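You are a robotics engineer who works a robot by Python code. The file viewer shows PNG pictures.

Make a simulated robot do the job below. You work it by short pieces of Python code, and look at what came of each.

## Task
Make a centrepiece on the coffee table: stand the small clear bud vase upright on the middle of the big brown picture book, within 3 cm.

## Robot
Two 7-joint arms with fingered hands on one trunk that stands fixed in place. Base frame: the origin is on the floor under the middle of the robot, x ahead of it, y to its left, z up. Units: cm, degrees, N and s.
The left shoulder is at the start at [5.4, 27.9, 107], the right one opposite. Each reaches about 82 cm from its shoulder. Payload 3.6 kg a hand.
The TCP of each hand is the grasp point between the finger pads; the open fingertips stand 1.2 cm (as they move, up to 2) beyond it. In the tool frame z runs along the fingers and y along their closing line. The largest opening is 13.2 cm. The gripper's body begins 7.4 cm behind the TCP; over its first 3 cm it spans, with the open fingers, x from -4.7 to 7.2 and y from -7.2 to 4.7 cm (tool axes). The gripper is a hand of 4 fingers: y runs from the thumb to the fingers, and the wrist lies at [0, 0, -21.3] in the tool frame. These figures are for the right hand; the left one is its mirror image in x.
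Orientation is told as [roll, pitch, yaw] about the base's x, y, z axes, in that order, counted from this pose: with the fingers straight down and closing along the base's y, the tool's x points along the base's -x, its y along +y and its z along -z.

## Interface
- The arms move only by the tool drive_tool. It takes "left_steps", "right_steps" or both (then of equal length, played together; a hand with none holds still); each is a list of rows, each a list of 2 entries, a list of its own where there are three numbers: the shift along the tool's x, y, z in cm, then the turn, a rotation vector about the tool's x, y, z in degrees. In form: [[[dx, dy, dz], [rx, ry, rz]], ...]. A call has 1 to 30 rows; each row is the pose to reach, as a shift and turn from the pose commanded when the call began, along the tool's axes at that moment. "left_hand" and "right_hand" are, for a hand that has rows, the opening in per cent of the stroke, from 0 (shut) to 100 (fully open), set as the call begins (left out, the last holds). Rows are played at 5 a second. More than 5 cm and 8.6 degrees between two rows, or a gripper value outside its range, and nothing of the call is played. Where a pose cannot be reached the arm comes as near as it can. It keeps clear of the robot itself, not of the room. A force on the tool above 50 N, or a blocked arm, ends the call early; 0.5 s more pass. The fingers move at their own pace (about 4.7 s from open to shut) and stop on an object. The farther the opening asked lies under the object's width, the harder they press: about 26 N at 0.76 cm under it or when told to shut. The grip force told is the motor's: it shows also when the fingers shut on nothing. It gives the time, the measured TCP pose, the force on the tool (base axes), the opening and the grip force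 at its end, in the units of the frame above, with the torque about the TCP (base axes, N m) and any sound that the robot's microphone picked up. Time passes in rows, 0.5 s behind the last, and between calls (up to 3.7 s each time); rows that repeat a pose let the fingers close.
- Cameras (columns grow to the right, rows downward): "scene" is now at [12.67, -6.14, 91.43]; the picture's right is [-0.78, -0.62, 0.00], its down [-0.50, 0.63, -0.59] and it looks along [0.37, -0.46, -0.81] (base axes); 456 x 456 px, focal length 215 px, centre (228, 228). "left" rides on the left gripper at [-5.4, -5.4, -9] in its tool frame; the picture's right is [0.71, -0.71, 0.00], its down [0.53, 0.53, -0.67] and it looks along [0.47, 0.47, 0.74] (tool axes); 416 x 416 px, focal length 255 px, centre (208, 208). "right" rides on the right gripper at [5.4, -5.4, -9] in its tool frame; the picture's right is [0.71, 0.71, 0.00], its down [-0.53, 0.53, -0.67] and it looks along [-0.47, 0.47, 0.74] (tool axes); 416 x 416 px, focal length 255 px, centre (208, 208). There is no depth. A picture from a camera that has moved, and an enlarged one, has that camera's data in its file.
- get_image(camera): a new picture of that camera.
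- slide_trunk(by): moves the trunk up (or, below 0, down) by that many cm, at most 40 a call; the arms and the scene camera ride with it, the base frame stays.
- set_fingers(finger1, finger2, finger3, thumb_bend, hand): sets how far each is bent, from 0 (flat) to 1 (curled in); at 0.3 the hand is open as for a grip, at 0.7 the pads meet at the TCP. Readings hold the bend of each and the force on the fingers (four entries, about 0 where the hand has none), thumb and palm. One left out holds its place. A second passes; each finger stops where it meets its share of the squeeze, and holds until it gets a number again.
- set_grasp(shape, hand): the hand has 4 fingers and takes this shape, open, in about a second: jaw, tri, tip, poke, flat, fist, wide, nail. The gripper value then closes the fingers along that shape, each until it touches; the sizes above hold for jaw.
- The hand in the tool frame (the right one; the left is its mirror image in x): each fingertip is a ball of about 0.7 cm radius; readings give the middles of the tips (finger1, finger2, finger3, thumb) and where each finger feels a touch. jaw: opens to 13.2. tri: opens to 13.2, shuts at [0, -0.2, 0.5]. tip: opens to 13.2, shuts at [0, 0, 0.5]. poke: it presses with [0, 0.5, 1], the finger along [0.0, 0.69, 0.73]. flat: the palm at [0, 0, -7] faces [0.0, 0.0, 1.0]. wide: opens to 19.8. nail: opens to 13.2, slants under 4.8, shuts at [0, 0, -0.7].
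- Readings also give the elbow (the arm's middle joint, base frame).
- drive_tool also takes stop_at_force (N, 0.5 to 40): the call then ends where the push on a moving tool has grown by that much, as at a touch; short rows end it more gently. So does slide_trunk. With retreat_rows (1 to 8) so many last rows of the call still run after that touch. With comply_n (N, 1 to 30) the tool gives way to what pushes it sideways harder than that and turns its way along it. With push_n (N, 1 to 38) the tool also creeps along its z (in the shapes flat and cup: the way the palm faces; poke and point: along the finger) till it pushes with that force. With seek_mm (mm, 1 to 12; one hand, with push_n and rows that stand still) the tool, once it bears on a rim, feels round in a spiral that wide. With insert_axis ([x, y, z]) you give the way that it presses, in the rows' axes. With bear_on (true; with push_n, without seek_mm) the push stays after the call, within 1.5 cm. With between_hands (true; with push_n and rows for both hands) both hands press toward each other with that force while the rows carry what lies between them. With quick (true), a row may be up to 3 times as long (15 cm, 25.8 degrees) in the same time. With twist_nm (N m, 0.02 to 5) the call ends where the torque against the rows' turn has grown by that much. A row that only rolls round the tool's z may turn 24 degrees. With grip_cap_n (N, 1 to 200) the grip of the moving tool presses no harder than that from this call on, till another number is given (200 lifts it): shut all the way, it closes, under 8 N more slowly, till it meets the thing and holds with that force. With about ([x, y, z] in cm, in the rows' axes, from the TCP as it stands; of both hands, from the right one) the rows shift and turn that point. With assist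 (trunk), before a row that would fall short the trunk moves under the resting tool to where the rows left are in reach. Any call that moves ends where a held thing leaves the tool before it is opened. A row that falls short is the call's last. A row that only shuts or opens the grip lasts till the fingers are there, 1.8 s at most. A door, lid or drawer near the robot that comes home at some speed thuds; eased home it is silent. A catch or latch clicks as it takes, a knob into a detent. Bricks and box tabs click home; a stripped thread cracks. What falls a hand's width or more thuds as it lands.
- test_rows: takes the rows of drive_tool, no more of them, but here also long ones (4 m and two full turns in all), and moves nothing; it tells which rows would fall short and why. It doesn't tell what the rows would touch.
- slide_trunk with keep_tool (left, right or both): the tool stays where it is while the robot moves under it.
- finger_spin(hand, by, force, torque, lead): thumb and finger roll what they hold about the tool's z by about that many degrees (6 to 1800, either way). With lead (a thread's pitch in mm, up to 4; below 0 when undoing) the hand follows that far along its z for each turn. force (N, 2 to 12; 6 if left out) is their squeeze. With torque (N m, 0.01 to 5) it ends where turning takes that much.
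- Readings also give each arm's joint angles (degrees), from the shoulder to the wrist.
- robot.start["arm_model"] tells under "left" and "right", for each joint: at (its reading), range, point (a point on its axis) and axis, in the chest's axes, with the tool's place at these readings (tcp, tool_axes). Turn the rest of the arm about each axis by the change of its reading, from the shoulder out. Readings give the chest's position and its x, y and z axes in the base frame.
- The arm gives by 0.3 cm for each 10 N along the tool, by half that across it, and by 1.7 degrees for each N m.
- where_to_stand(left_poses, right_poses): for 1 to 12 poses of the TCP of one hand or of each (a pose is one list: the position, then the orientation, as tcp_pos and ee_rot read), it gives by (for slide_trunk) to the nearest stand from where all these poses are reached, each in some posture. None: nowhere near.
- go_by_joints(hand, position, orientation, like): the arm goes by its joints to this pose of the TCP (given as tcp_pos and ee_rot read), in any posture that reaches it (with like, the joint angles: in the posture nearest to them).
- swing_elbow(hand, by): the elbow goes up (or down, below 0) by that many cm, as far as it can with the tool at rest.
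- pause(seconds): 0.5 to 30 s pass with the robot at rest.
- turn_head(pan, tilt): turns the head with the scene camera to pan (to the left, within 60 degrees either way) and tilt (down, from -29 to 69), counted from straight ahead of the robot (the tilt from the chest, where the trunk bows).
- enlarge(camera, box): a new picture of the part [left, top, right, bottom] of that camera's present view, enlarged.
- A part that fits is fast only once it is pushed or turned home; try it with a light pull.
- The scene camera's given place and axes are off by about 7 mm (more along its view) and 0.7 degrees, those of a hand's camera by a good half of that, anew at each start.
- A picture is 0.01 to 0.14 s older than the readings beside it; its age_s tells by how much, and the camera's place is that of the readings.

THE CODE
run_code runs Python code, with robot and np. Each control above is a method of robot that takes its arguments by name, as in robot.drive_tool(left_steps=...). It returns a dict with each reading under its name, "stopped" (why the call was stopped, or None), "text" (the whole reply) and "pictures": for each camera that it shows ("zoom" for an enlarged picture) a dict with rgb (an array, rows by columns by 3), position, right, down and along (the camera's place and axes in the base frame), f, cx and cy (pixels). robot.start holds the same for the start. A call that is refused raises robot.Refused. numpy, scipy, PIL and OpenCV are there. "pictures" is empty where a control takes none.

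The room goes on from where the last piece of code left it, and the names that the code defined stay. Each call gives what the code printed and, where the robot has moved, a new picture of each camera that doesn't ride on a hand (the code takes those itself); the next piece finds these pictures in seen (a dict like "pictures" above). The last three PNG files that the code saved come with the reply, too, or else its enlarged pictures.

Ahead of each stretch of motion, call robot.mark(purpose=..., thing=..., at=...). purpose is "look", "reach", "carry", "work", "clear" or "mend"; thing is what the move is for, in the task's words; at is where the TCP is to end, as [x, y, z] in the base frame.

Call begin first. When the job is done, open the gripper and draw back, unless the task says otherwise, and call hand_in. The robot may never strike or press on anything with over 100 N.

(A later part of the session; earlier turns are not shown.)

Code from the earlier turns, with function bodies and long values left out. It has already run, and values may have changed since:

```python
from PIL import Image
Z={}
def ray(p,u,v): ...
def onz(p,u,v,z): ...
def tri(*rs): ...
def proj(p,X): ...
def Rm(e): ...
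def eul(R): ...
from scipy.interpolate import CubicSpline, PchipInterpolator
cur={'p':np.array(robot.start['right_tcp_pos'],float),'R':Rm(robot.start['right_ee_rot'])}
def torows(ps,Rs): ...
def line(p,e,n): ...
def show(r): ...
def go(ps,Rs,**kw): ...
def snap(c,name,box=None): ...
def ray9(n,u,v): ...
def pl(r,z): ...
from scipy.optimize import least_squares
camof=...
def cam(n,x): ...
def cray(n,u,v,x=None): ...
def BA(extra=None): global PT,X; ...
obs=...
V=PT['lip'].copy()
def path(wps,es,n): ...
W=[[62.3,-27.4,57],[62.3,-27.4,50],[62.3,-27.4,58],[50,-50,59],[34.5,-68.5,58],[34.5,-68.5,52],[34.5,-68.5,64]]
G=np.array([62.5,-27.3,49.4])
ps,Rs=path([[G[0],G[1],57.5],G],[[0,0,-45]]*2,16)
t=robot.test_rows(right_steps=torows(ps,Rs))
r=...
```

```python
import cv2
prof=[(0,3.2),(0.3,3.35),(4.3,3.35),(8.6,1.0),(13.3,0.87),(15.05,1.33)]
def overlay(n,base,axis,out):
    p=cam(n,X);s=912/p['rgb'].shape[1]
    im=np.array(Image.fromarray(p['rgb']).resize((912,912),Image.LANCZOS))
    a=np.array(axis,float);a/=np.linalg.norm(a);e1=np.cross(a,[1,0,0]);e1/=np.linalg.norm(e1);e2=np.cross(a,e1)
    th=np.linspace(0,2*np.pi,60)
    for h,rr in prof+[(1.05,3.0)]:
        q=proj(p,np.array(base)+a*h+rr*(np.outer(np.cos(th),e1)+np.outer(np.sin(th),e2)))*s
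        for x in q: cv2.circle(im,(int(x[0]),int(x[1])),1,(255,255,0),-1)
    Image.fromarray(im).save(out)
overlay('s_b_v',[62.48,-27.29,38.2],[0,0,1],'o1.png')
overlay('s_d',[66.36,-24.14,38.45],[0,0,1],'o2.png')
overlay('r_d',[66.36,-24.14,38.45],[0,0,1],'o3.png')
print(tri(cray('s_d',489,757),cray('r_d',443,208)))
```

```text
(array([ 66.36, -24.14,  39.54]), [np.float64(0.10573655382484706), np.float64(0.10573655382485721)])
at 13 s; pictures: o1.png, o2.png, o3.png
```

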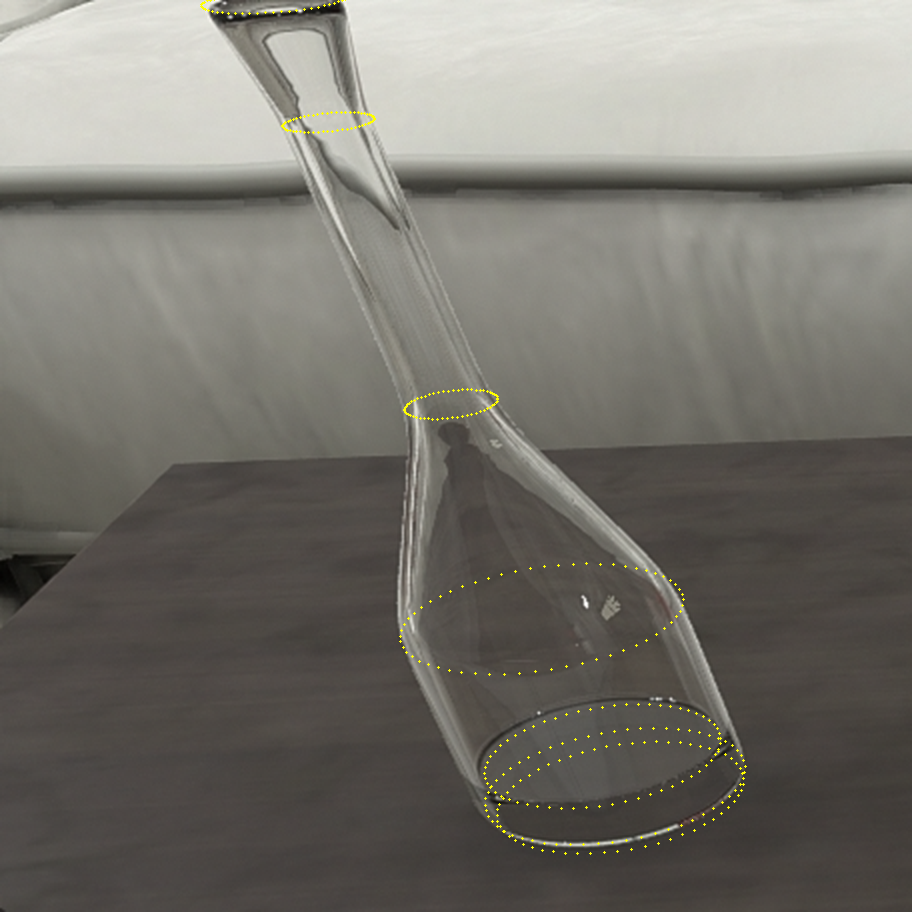

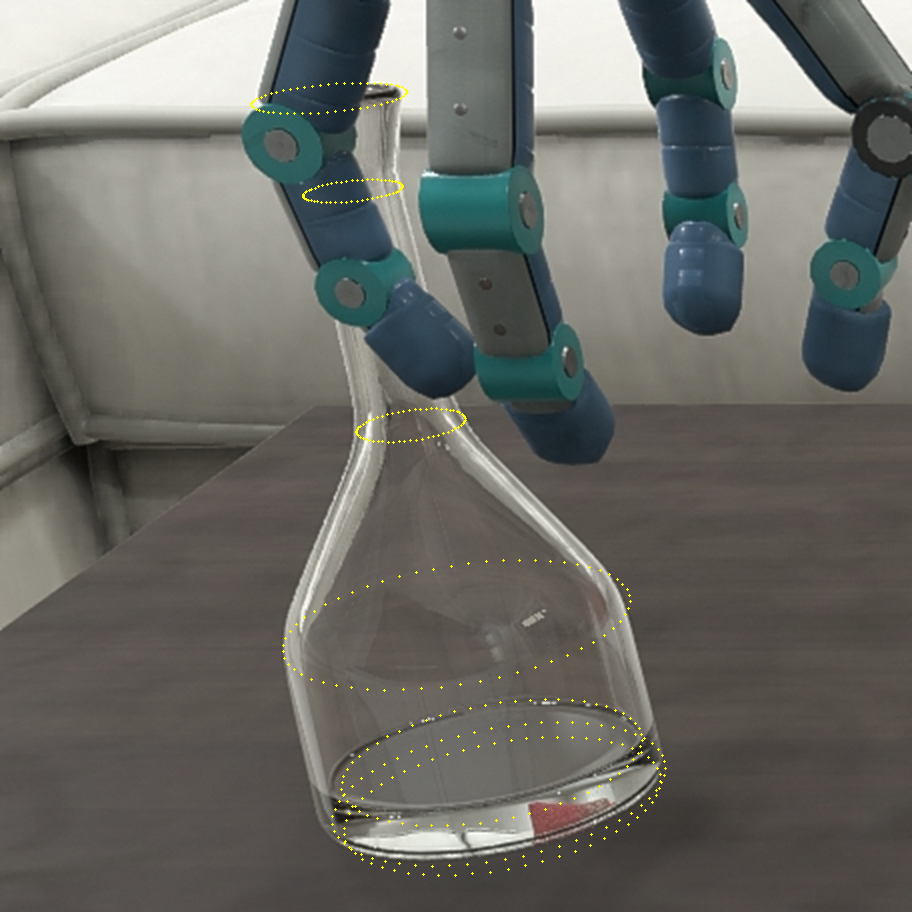

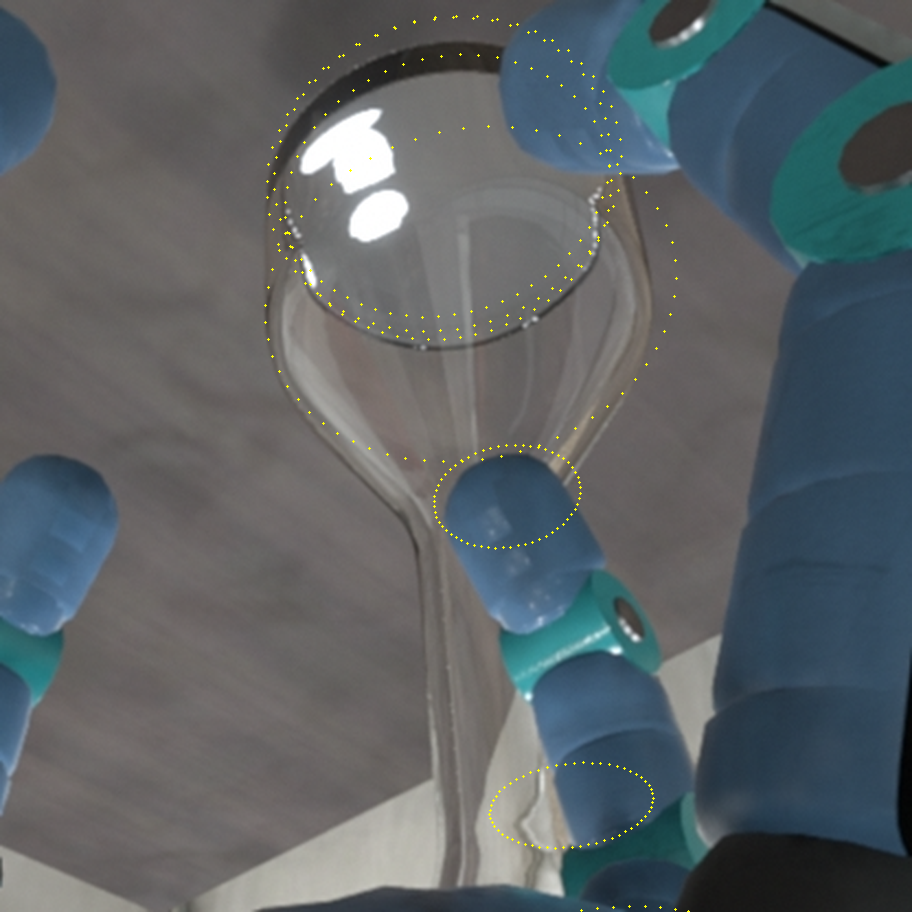

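```python
def frame(a):
    a=np.array(a,float);a/=np.linalg.norm(a);e1=np.cross(a,[1,0,0]);e1/=np.linalg.norm(e1);return a,e1,np.cross(a,e1)
hh=np.linspace(0,15.05,150);rr_=np.interp(hh,*np.array(prof).T)
th=np.linspace(0,2*np.pi,360)
def sil(rayy,b,a):
    o,d=rayy;t0=(b+a*7-o)@d
    Q=o+np.outer(t0+np.linspace(-12,12,1200),d)-b
    h=Q@a;rad=np.linalg.norm(Q-np.outer(h,a),axis=1)
    return np.min(np.maximum(rad-np.interp(h,*np.array(prof).T),np.maximum(-h,h-15.05)))
def ring(rayy,b,a,h,r0):
    o,d=rayy;a,e1,e2=frame(a);Q=b+a*h+r0*(np.outer(np.cos(th),e1)+np.outer(np.sin(th),e2))-o
    return np.min(np.linalg.norm(np.cross(Q,d),axis=1))
def fitv(S,Cn,x0):
    S=[cray(*s) for s in S];Cn=[(cray(*c[:3]),c[3]) for c in Cn]
    def f(x):
        a=frame([x[3],x[4],1])[0];b=x[:3]
        res=[sil(s,b,a) for s in S]
        for (o,d),h in Cn: res+=list(2*np.cross(b+a*h-o,d))
        return res
    s=least_squares(f,x0,diff_step=None,x_scale=[1,1,1,.1,.1]);a=frame([s.x[3],s.x[4],1])[0]
    print('base',s.x[:3],'axis',a,'tilt',np.degrees(np.arccos(a[2])),'res',np.array(s.fun))
    return s.x[:3],a
S=[('r_d',415,545),('r_d',427,680),('r_d',437,830),('r_d',440,885),('r_d2',530,610),('r_d2',588,815),('r_d2',290,300),('r_d2',328,880),('r_d',266,230),('r_d',266,320),('r_d',650,270),('r_d',634,185),('r_d',440,42),('r_d',340,455),('r_d',610,428),
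('s_d',285,660),('s_d',312,800),('s_d',632,640),('s_d',657,745),('s_d',450,859),('s_d',345,365),('s_d',421,270),('s_d',397,175),('s_d',400,95),('s_d',320,525),('s_d',535,495)]
b,a=fitv(S,[('s_d',489,757,1.08),('r_d',443,208,1.08)],[66.4,-24.1,38.4,0.03,-0.01])
overlay('s_d',b,a,'o2.png');overlay('r_d',b,a,'o3.png')
Rt=Rm(r['right_ee_rot']);pt=np.array(r['right_tcp_pos'])
for h in [0,8.6,10,11.5,13.3,15]: print(h,b+a*h,Rt.T@(b+a*h-pt))
snap('scene','s_e',[95,150,140,195])
```

```text
base [ 66.36 -24.07  38.37] axis [ 0.12 -0.04  0.99] tilt 7.198769010067016 res [-0.17 -0.12 -0.09 -0.14 -0.37 -0.14 -0.11 -0.08  0.01 -0.09 -0.13 -0.03
 -0.26 -0.13 -0.03 -0.04  0.18 -0.05 -0.01 -0.07 -0.11  0.    0.02  0.02
 -0.01 -0.04 -0.03 -0.16  0.05 -0.17  0.26 -0.06]
0 [ 66.36 -24.07  38.37] [-0.37  4.95 10.77]
8.6 [ 67.38 -24.41  46.9 ] [-1.31  5.42  2.23]
10 [ 67.55 -24.47  48.29] [-1.46  5.5   0.84]
11.5 [ 67.73 -24.53  49.78] [-1.63  5.58 -0.65]
13.3 [ 67.94 -24.6   51.57] [-1.82  5.68 -2.43]
15 [ 68.14 -24.67  53.25] [-2.01  5.78 -4.12]
at 13 s; pictures: o2.png, o3.png, s_e.png
```

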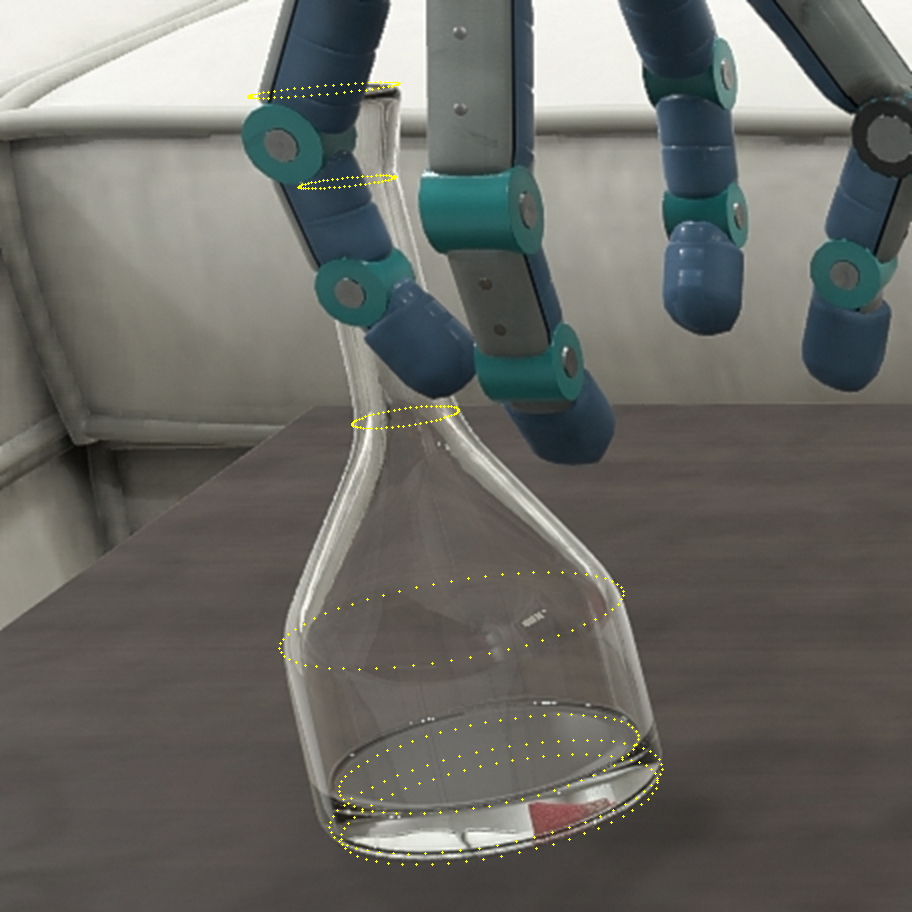

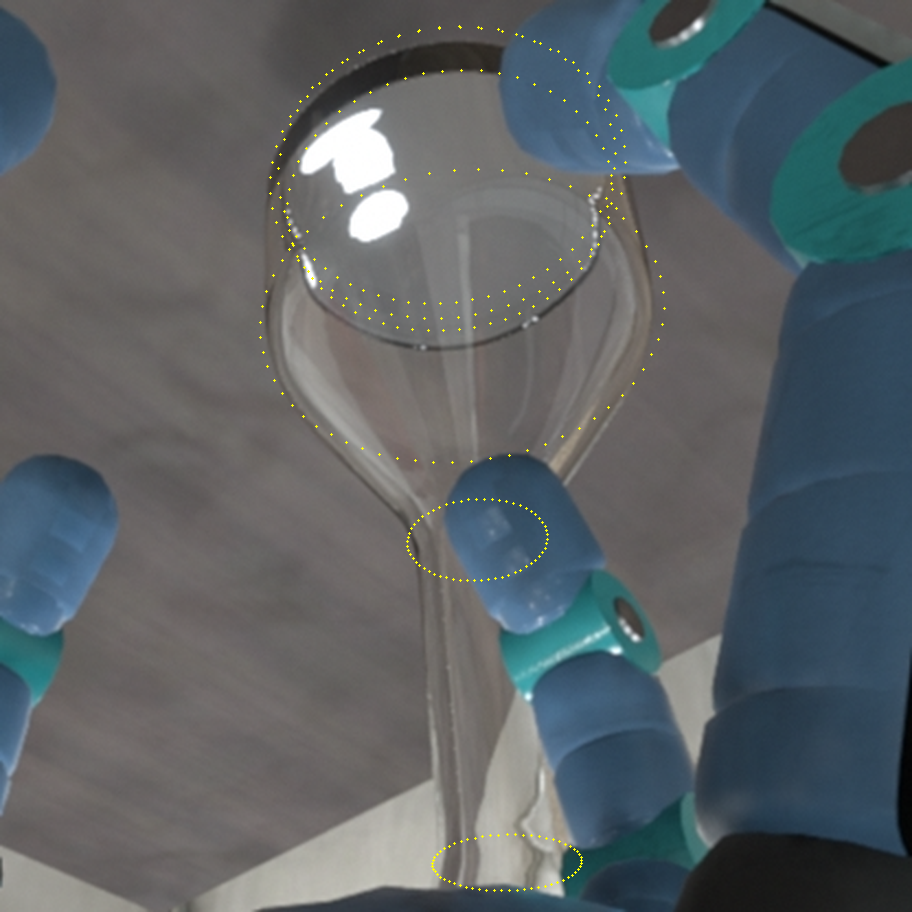

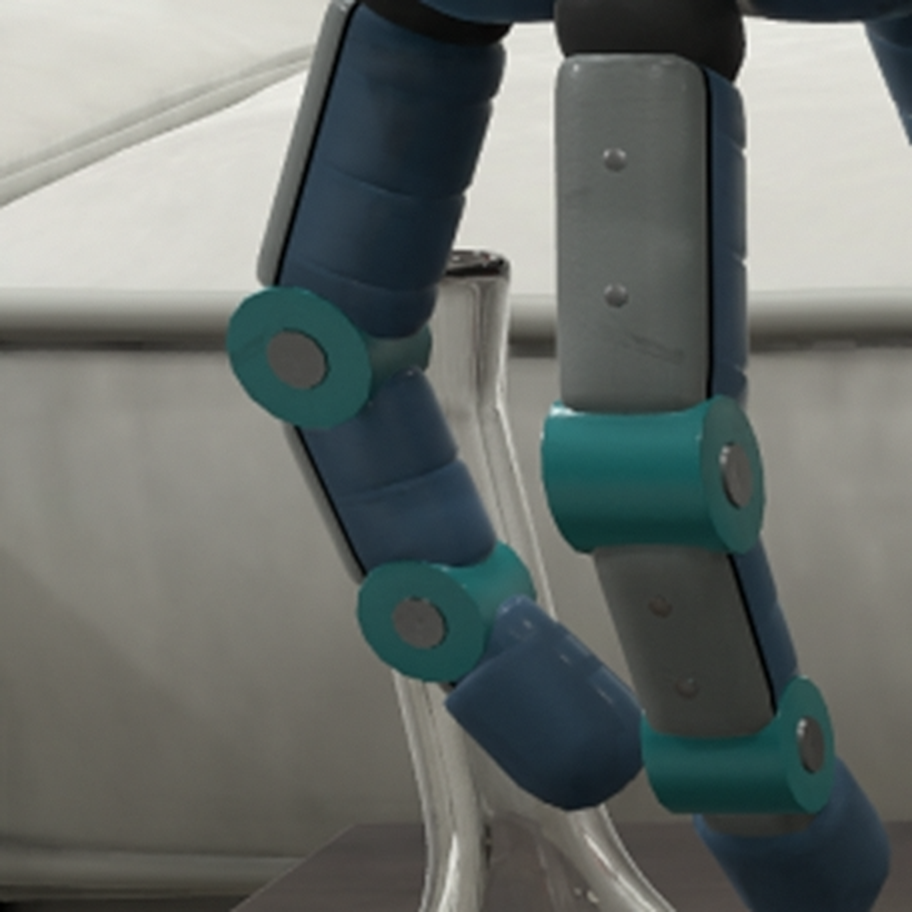

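```python
tgt=cur['p']+cur['R']@np.array([2.7,-0.6,0])
robot.mark(purpose='mend',thing='small clear bud vase',at=[float(x) for x in tgt])
ps,Rs=line(tgt,[0,0,-45],11)
r=go(ps,Rs)
camof.update(r_f=1,s_f=0,r_f0=1)
snap('right','r_f0');snap('right','r_f',[125,120,325,320]);snap('scene','s_f',[85,155,165,235])
```

```text
stopped None
time_s 15.6
right_tcp_pos [60.15, -26.0, 49.38]
right_ee_rot [0.0, 0.2, -44.6]
right_contact_force [0.5, 0.1, -0.4]
right_wrist_torque [0.0, -0.01, -0.02]
right_width 6.36
right_grasp_force 0.0
right_finger forces [0.1, 0.0, 0.0, 0.0, 0.0, 0.0]
right_fingertips [[3.85, 0.02, 0.51], [-0.05, 3.78, 0.59], [-3.78, -0.01, 0.46], [-0.02, -3.8, 0.53]]
right_joint angles [88.8, 59.0, -60.4, 88.4, 81.7, -89.5, 2.6]
right_elbow [38.45, -45.44, 71.23]
left_tcp_pos [29.08, -1.82, 40.05]
left_contact_force [-0.1, 0.0, -0.1]
chest position [8.86, -0.11, 75.62]
trunk travel left (down, up) [-3.6, 64.0]
at 16 s; pictures: scene, r_f0.png, r_f.png, s_f.png
```

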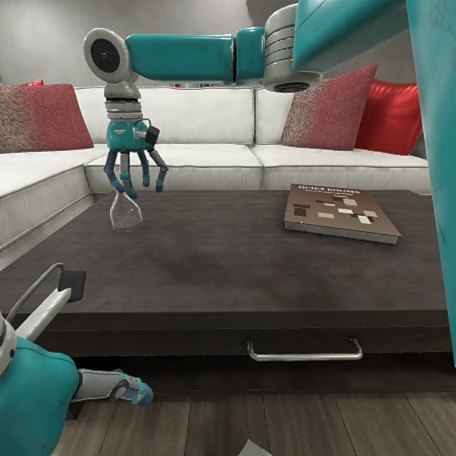

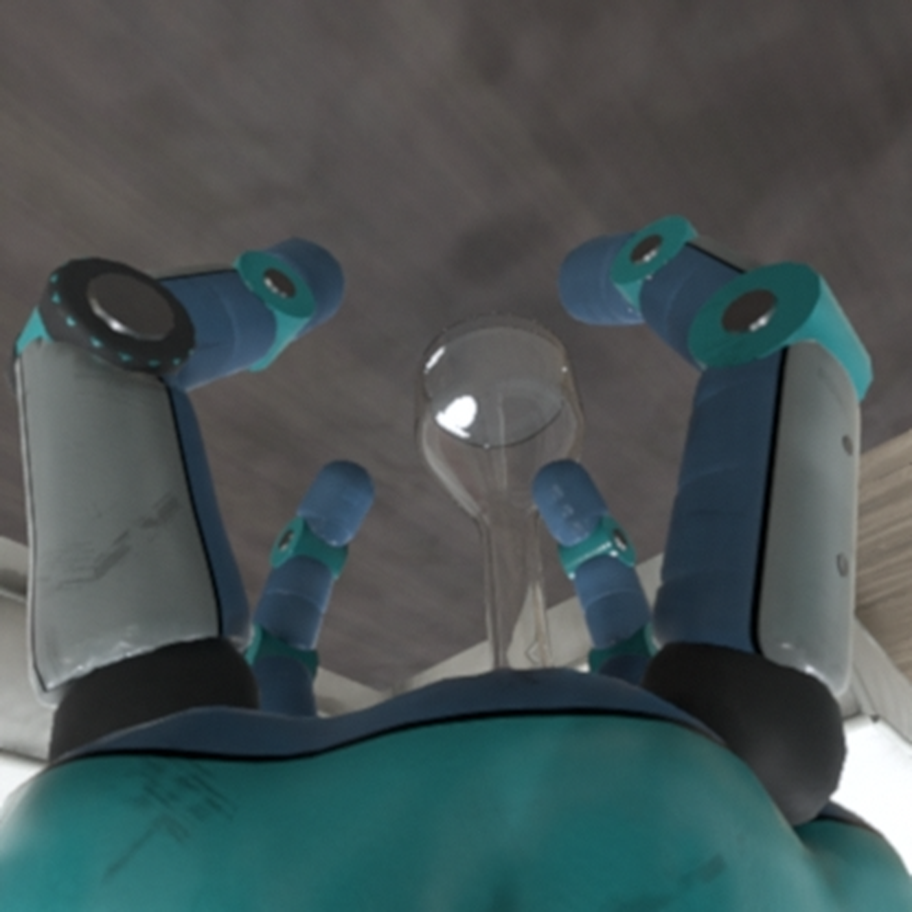

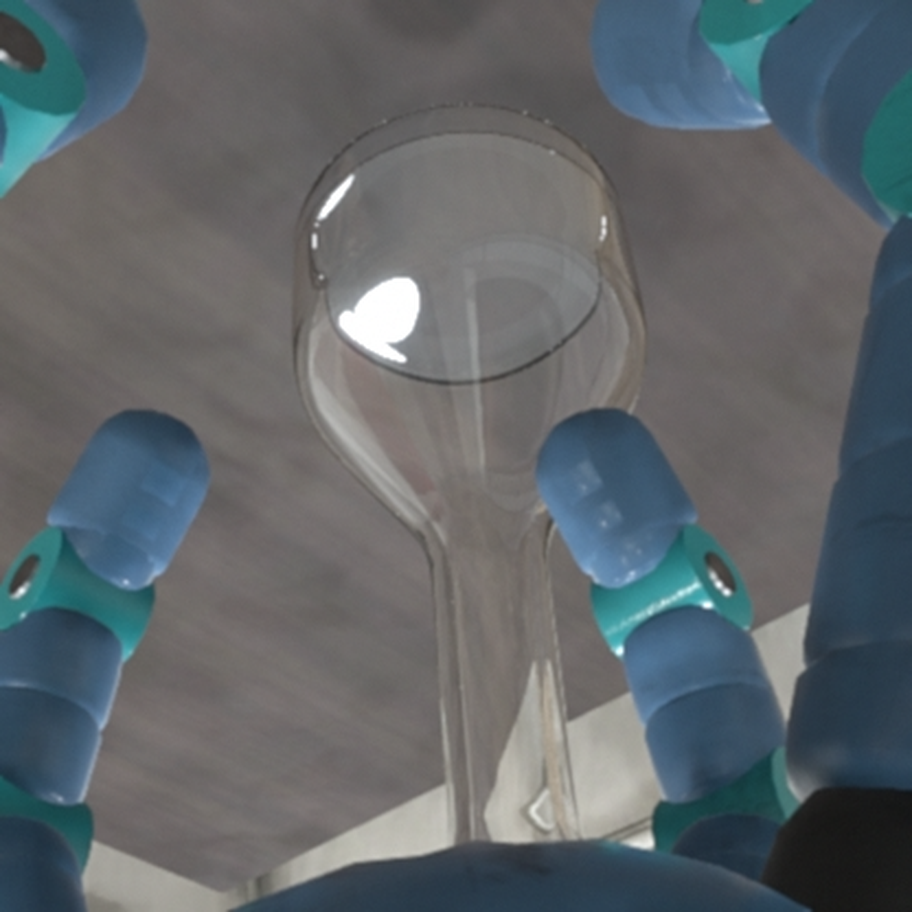

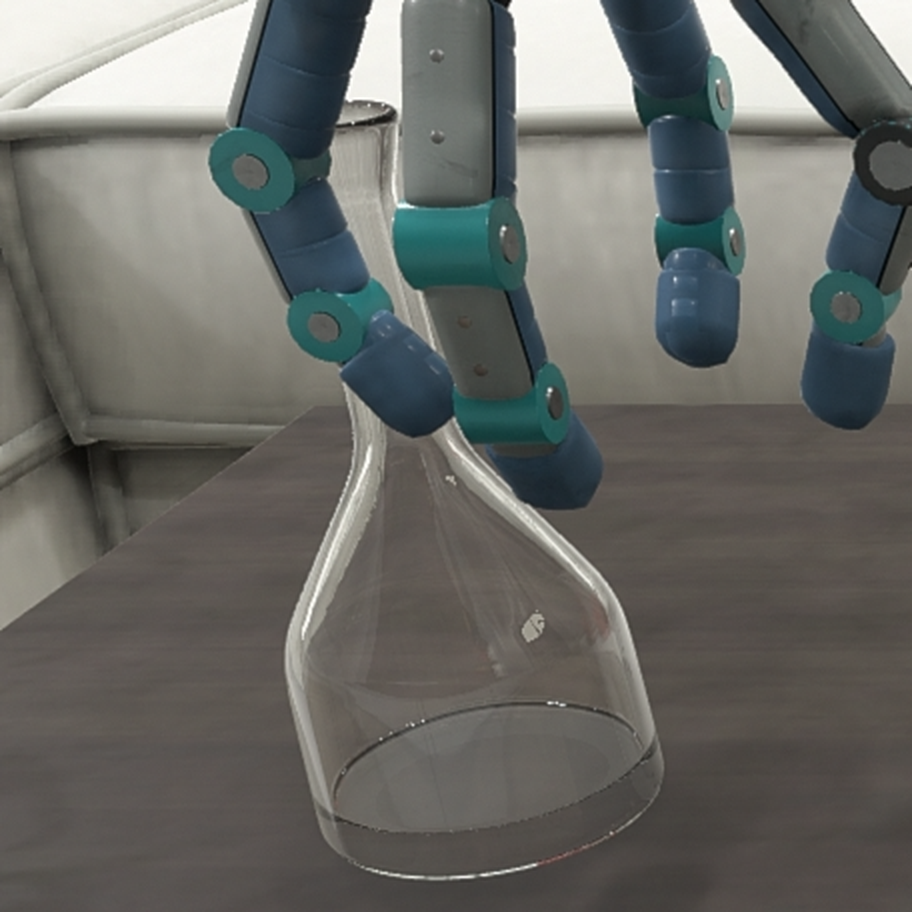

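```python
S=[('r_f',432,570),('r_f',440,700),('r_f',449,835),('r_f',554,550),('r_f',566,700),('r_f',580,830),('r_f',294,260),('r_f',294,350),('r_f',646,335),('r_f',630,240),('r_f',465,102),('r_f',365,485),
('s_f',285,670),('s_f',314,805),('s_f',634,645),('s_f',660,750),('s_f',450,880),('s_f',349,400),('s_f',397,115),('s_f',320,540),('s_f',545,525)]
b,a=fitv(S,[('s_f',491,767,1.08),('r_f',461,257,1.08)],[66.4,-24.1,38.4,0.0,0.0])
Rt=Rm(r['right_ee_rot']);pt=np.array(r['right_tcp_pos'])
for h in [0,8.6,10,11.5,13.3,15]: print(h,b+a*h,Rt.T@(b+a*h-pt))
tips=[pt+Rt@np.array(t) for t in r['right_fingertips']]
print([proj(cam('r_f',X),t)*912/416 for t in tips]);print([proj(cam('s_f',X),t)*2 for t in tips])
overlay('s_f',b,a,'o2.png');overlay('r_f',b,a,'o3.png')
```

```text
base [ 66.4  -24.08  38.17] axis [ 0.03 -0.    1.  ] tilt 1.908308926288782 res [-0.09 -0.06 -0.04 -0.03 -0.03 -0.02  0.07 -0.06 -0.16 -0.02 -0.16 -0.08
 -0.05  0.15 -0.01  0.04 -0.07 -0.13  0.   -0.   -0.13 -0.02 -0.13  0.04
 -0.05  0.19 -0.02]
0 [ 66.4  -24.08  38.17] [-3.14  5.76 11.2 ]
8.6 [ 66.69 -24.1   46.77] [-3.33  5.95  2.6 ]
10 [ 66.73 -24.1   48.17] [-3.36  5.98  1.2 ]
11.5 [ 66.78 -24.1   49.66] [-3.39  6.01 -0.3 ]
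13.3 [ 66.84 -24.11  51.46] [-3.43  6.05 -2.1 ]
15 [ 66.9  -24.11  53.16] [-3.47  6.08 -3.79]
[array([667.24,  73.51]), array([584.34, 479.18]), array([149.01, 486.37]), array([67.9 , 78.23])]
[array([548.53, 456.68]), array([423.62, 390.6 ]), array([689.62, 323.88]), array([830.22, 385.64])]
at 16 s; pictures: o2.png, o3.png
```

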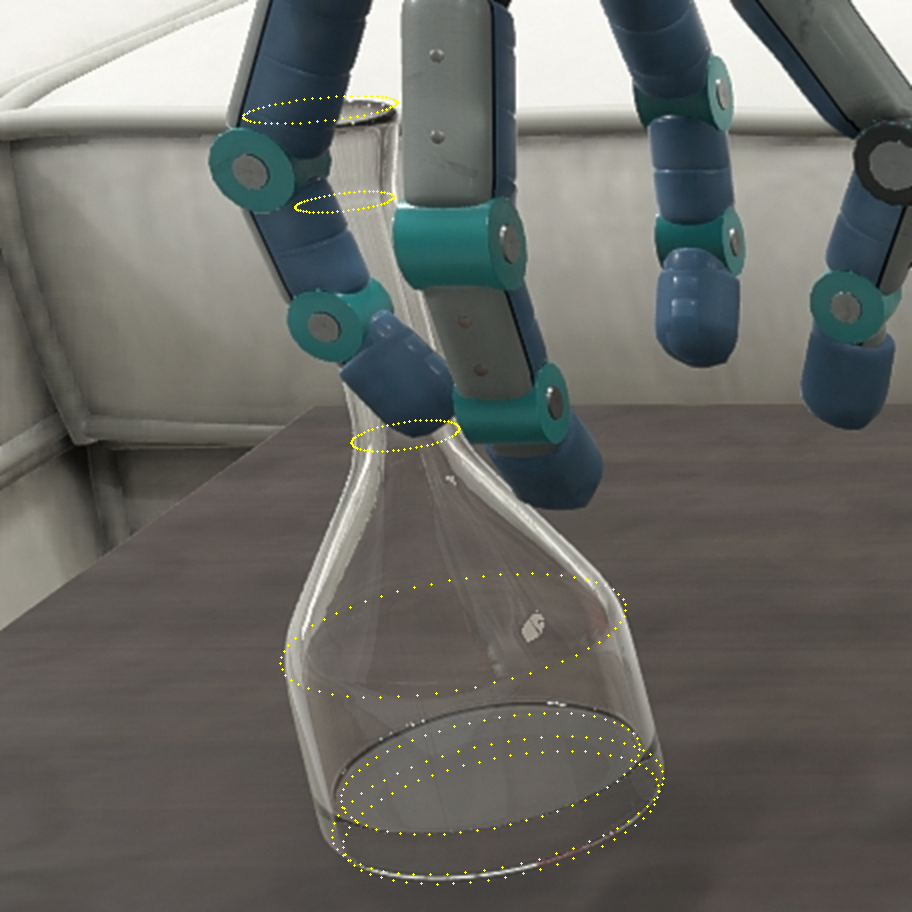

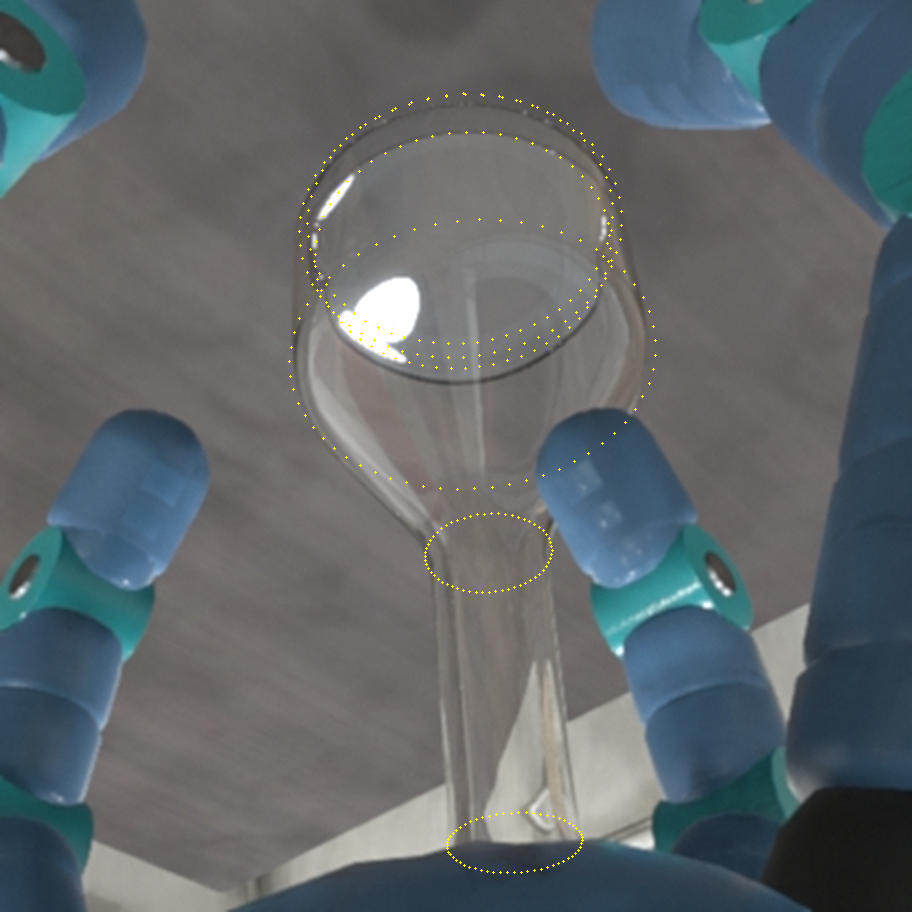

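```python
G=np.array([66.45,-24.08,50.0])
ps,Rs=path([[62.6,-24.15,49.8],G],[[0,0,-45]]*2,11)
print(np.array([Rs[0].T@(G-p) for p in ps]))
t=robot.test_rows(right_steps=torows(ps+[G+[0,0,7]],Rs+[Rs[-1]]));print(t['text'])
if 'every row' in t['text']:
    robot.mark(purpose='reach',thing='small clear bud vase',at=[float(x) for x in G])
    r=go(ps,Rs)
    camof.update(r_g=1,s_g=0,r_g0=1)
    snap('right','r_g0');snap('right','r_g',[83,60,333,310]);snap('scene','s_g',[85,155,165,235])
```

```text
[[-3.24  5.35 -0.55]
 [-3.26  4.84 -0.47]
 [-3.23  4.19 -0.38]
 [-3.08  3.5  -0.29]
 [-2.76  2.87 -0.21]
 [-2.25  2.32 -0.15]
 [-1.71  1.75 -0.09]
 [-1.17  1.19 -0.05]
 [-0.67  0.68 -0.02]
 [-0.27  0.27 -0.01]
 [ 0.    0.    0.  ]]
every row is in reach
right fingertips at the last pose, as now bent (base frame): [[63.7, -21.4, 56.3], [69.1, -21.4, 56.3], [69.1, -26.7, 56.2], [63.7, -26.8, 56.3]]
stopped None
time_s 18.3
right_tcp_pos [66.33, -24.22, 49.6]
right_ee_rot [0.0, 0.2, -44.6]
right_contact_force [-0.4, -0.1, -0.1]
right_wrist_torque [0.03, 0.0, -0.01]
right_width 6.36
right_grasp_force 0.1
right_finger forces [0.0, 0.0, 0.1, 0.1, 0.0, 0.1]
right_fingertips [[3.85, 0.02, 0.51], [-0.05, 3.78, 0.59], [-3.78, -0.01, 0.46], [-0.02, -3.8, 0.53]]
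right_joint angles [95.0, 47.9, -61.3, 66.4, 80.2, -90.5, -7.6]
right_elbow [41.67, -39.51, 71.42]
left_tcp_pos [29.08, -1.82, 40.05]
left_contact_force [-0.2, 0.2, 0.7]
chest position [8.87, -0.11, 75.62]
trunk travel left (down, up) [-3.6, 64.0]
at 18 s; pictures: scene, r_g0.png, r_g.png, s_g.png
```

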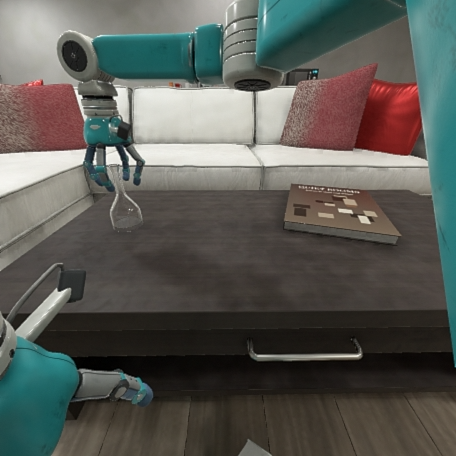

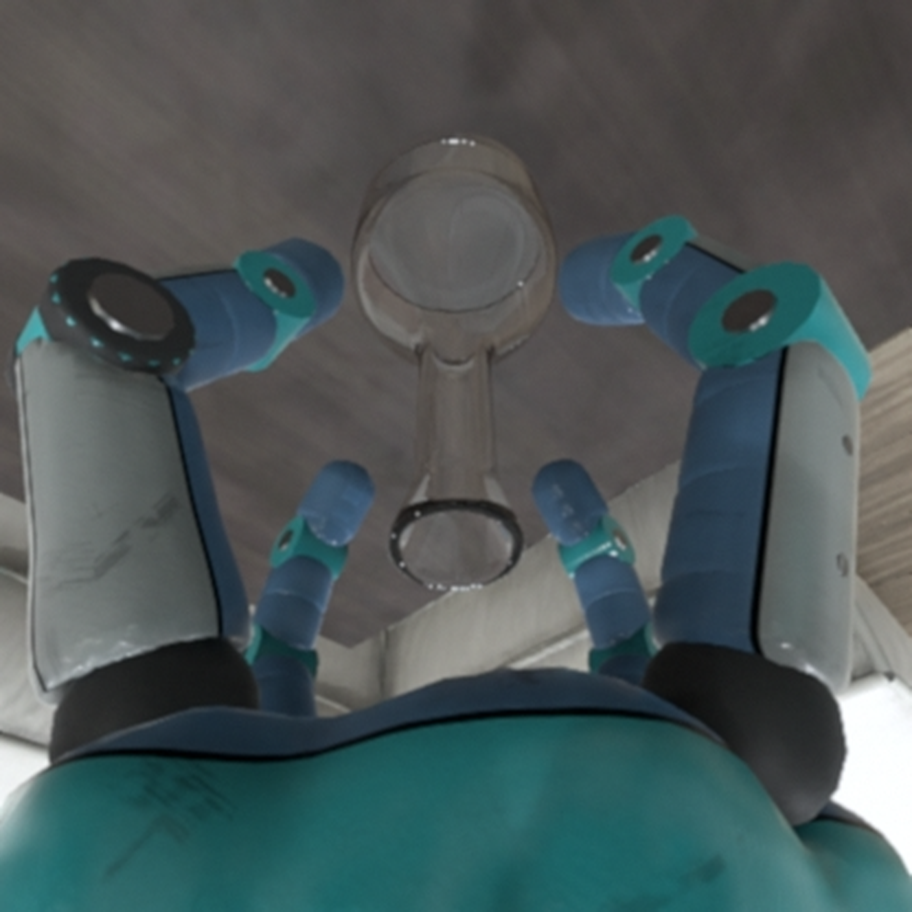

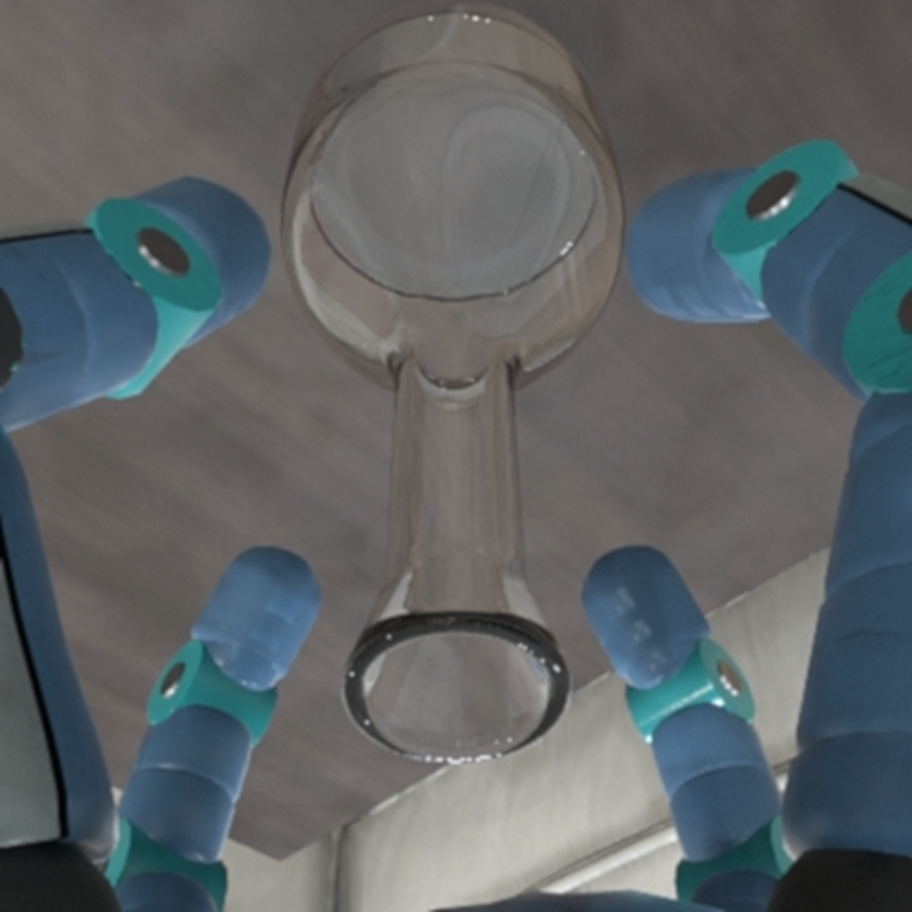

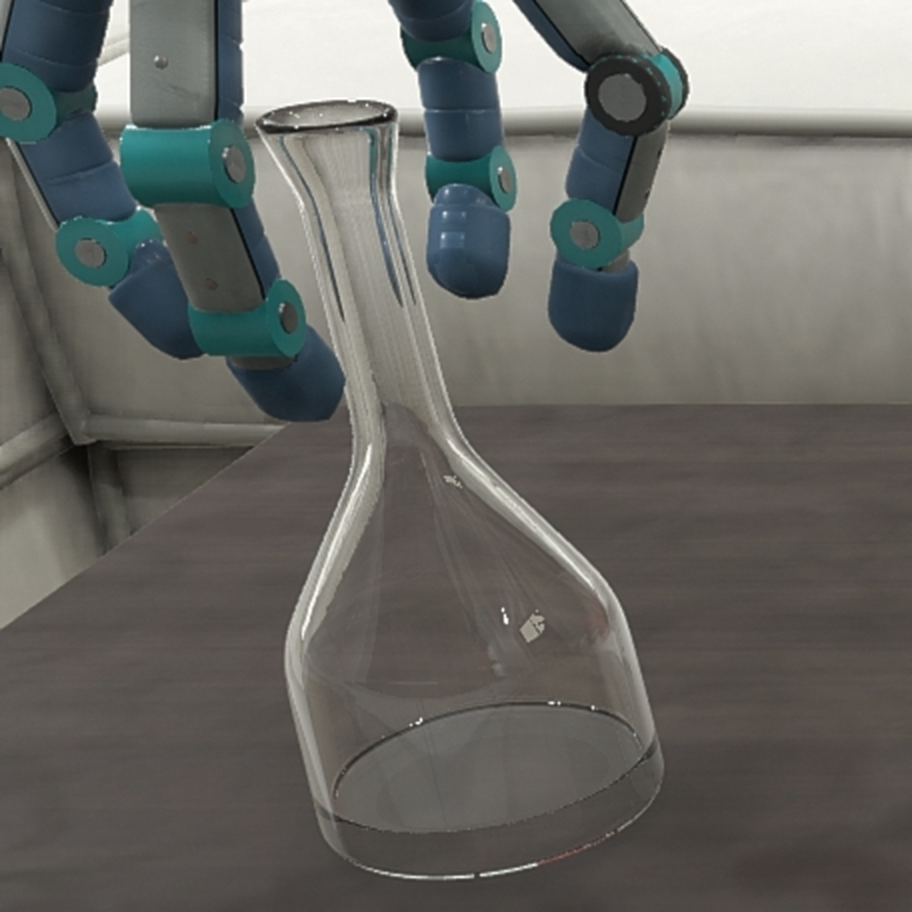

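```python
L=tri(cray('s_g',328,117),cray('r_g',457,688));print(L)
print(tri(cray('s_g',491,767),cray('r_g',455,157)))
off=L[0][:2]-np.array(r['right_tcp_pos'][:2]);print(off)
if np.linalg.norm(off)<0.5:
    robot.mark(purpose='reach',thing='small clear bud vase',at=[float(x) for x in G])
    r=go([cur['p']]*5,[cur['R']]*5,right_hand=0,grip_cap_n=10)
    print(r['text'])
    camof.update(r_h=1,s_h=0)
    snap('right','r_h',[83,60,333,310]);snap('scene','s_h',[85,155,165,235])
```

```text
(array([ 66.25, -24.01,  53.17]), [np.float64(0.03011651888862546), np.float64(0.030116518888624558)])
(array([ 66.04, -23.94,  39.51]), [np.float64(0.01929414514975427), np.float64(0.019294145149753087)])
[-0.08  0.21]
stopped None
time_s 21.8
right_tcp_pos [66.35, -24.19, 49.64]
right_ee_rot [0.0, 0.2, -44.6]
right_contact_force [-0.5, 0.2, 0.9]
right_wrist_torque [-0.02, -0.03, -0.03]
right_width 1.31
right_grasp_force 9.7
right_finger forces [8.1, 9.5, 9.7, 0.0, 6.5, 0.1]
right_fingertips [[0.86, -0.05, 0.4], [0.01, 1.55, 0.48], [-1.53, -0.01, 0.55], [0.02, -0.91, 0.38]]
right_joint angles [95.0, 48.0, -61.3, 66.4, 80.1, -90.4, -7.5]
right_elbow [42.0, -39.78, 71.65]
left_tcp_pos [29.09, -1.82, 40.05]
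left_contact_force [-0.2, -0.5, -0.2]
chest position [8.88, -0.12, 75.61]
trunk travel left (down, up) [-3.6, 64.0]
left_mean force [0.11, -0.05, -0.15]
right_mean force [0.08, -0.08, -0.03]
right_touch [[0.48, 0.12, 0.4], [-0.11, 1.18, 0.49], [-1.13, 0.09, 0.52], [-0.03, -0.47, 0.43]]
time_s: 21.8
left_tcp_pos: [29.09, -1.82, 40.05]
left_ee_rot: [0.0, 0.3, 0.0]
left_contact_force: [-0.2, -0.5, -0.2]
left_mean force: [0.11, -0.05, -0.15]
left_wrist_torque: [0.02, -0.03, -0.01]
left_width: 13.2
left_grasp_force: 0.1
left_shape: jaw
left_bend: [0.3, 0.3, 0.3, 0.3]
left_finger forces: [0.1, 0.0, 0.1, 0.1, 0.1, 0.0]
left_fingertips: [[-7.27, 0.02, 0.5], [-0.02, 7.29, 0.54], [7.28, 0.03, 0.61], [0.01, -7.25, 0.5]]
left_joint angles: [85.8, 15.9, -82.1, 116.9, -119.8, 95.4, 27.9]
left_elbow: [40.46, 24.73, 60.17]
right_tcp_pos: [66.35, -24.19, 49.64]
right_ee_rot: [0.0, 0.2, -44.6]
right_contact_force: [-0.5, 0.2, 0.9]
right_mean force: [0.08, -0.08, -0.03]
right_wrist_torque: [-0.02, -0.03, -0.03]
right_width: 1.31
right_grasp_force: 9.7
right_shape: jaw
right_bend: [0.69, 0.65, 0.65, 0.67]
right_finger forces: [8.1, 9.5, 9.7, 0.0, 6.5, 0.1]
right_fingertips: [[0.86, -0.05, 0.4], [0.01, 1.55, 0.48], [-1.53, -0.01, 0.55], [0.02, -0.91, 0.38]]
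right_touch: [[0.48, 0.12, 0.4], [-0.11, 1.18, 0.49], [-1.13, 0.09, 0.52], [-0.03, -0.47, 0.43]]
right_joint angles: [95.0, 48.0, -61.3, 66.4, 80.1, -90.4, -7.5]
right_elbow: [42.0, -39.78, 71.65]
right joints allow a turn about the tool's z of: [180.0, -160.0]
trunk travel left (down, up): [-3.6, 64.0]
chest position: [8.88, -0.12, 75.61]
chest axes: [[0.9084, 0.0, -0.4182], [0.0, 1.0, 0.0001], [0.4182, -0.0001, 0.9084]]
head pan, tilt: [-45.8, 28.0]
at 22 s; pictures: scene, r_h.png, s_h.png
```

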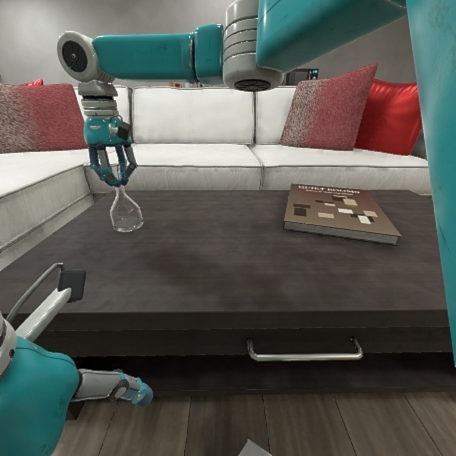

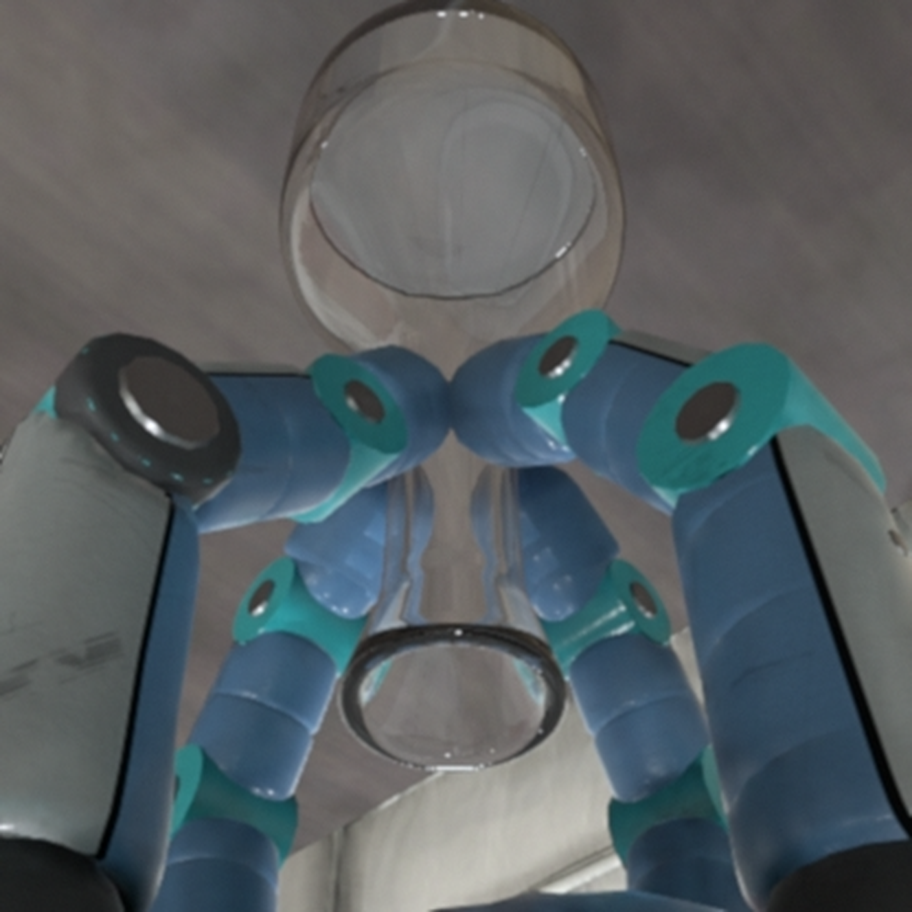

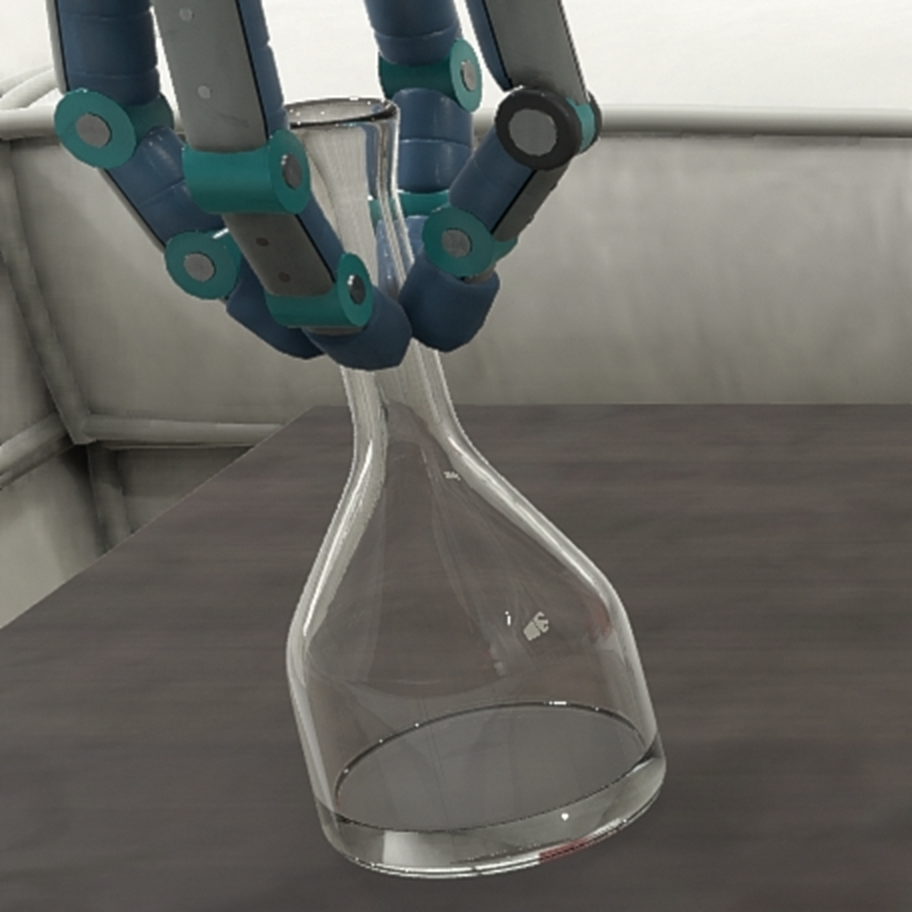

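```python
M=np.mean([PT[b_] for b_ in['b0','b1','b2','b3']],0)
T=np.array([M[0]-0.2,M[1],55.0])
W=np.array([cur['p'],cur['p']+[0,0,9],cur['p']+[-4,-6,9],[50,-47,58],[T[0]+2,T[1]+3,59],[T[0],T[1],59],T])
from scipy.interpolate import BSpline
kn=np.r_[[0]*3,np.linspace(0,1,len(W)-2),[1]*3]
C=BSpline(kn,W,3)(np.linspace(0,1,2000));dd=np.r_[0,np.cumsum(np.linalg.norm(np.diff(C,axis=0),axis=1))]
n=30;s=np.arange(1,n+1)/n;s=0.08*s+0.92*(1-np.cos(np.pi*s))/2
ps=[np.array([np.interp(x*dd[-1],dd,C[:,i]) for i in range(3)]) for x in s];Rs=[cur['R']]*n
print(np.array(ps))
t=robot.test_rows(right_steps=torows(ps,Rs));print(t['text'])
if 'every row' in t['text']:
    robot.mark(purpose='carry',thing='small clear bud vase',at=[float(T[0]),float(T[1]),52.2])
    r=go(ps,Rs)
    camof.update(r_i=1,s_i=0)
    snap('right','r_i');snap('scene','s_i',[270,120,410,260])
```

```text
[[ 66.45 -24.08  50.33]
 [ 66.44 -24.09  50.98]
 [ 66.41 -24.13  51.95]
 [ 66.34 -24.24  53.21]
 [ 66.17 -24.5   54.74]
 [ 65.78 -25.07  56.44]
 [ 64.98 -26.25  57.96]
 [ 63.73 -28.06  58.73]
 [ 62.26 -30.15  58.87]
 [ 60.67 -32.38  58.79]
 [ 58.98 -34.74  58.69]
 [ 57.19 -37.2   58.58]
 [ 55.34 -39.73  58.48]
 [ 53.44 -42.31  58.4 ]
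 [ 51.52 -44.91  58.35]
 [ 49.6  -47.52  58.33]
 [ 47.69 -50.09  58.36]
 [ 45.83 -52.62  58.41]
 [ 44.02 -55.06  58.49]
 [ 42.3  -57.39  58.57]
 [ 40.67 -59.6   58.67]
 [ 39.16 -61.66  58.76]
 [ 37.78 -63.55  58.85]
 [ 36.55 -65.26  58.88]
 [ 35.48 -66.75  58.71]
 [ 34.69 -67.88  58.03]
 [ 34.34 -68.39  56.93]
 [ 34.24 -68.53  55.98]
 [ 34.22 -68.57  55.33]
 [ 34.22 -68.57  55.  ]]
every row is in reach
right fingertips at the last pose, as now bent (base frame): [[33.7, -68.1, 54.3], [35.5, -67.6, 54.2], [35.4, -69.7, 54.2], [33.7, -69.3, 54.3]]
stopped None
time_s 28.3
right_tcp_pos [34.35, -68.61, 54.8]
right_ee_rot [0.0, 0.2, -44.6]
right_contact_force [-0.4, -1.0, -1.6]
right_wrist_torque [0.0, 0.03, -0.04]
right_width 1.27
right_grasp_force 9.9
right_finger forces [7.6, 10.2, 10.5, 0.2, 5.8, 0.0]
right_fingertips [[1.04, -0.08, 0.5], [0.03, 1.46, 0.52], [-1.53, -0.01, 0.55], [0.02, -0.91, 0.38]]
right_joint angles [64.2, 126.2, -79.1, 91.2, 124.7, -59.6, -69.9]
right_elbow [11.7, -56.01, 89.28]
left_tcp_pos [29.08, -1.83, 40.05]
left_contact_force [-0.5, -0.6, 0.2]
chest position [8.75, 0.04, 75.78]
trunk travel left (down, up) [-3.6, 64.0]
right_touch [[0.59, 0.02, 0.45], [-0.1, 1.22, 0.51], [-1.16, 0.1, 0.47], [-0.14, -0.44, 0.45]]
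at 28 s; pictures: scene, r_i.png, s_i.png
```

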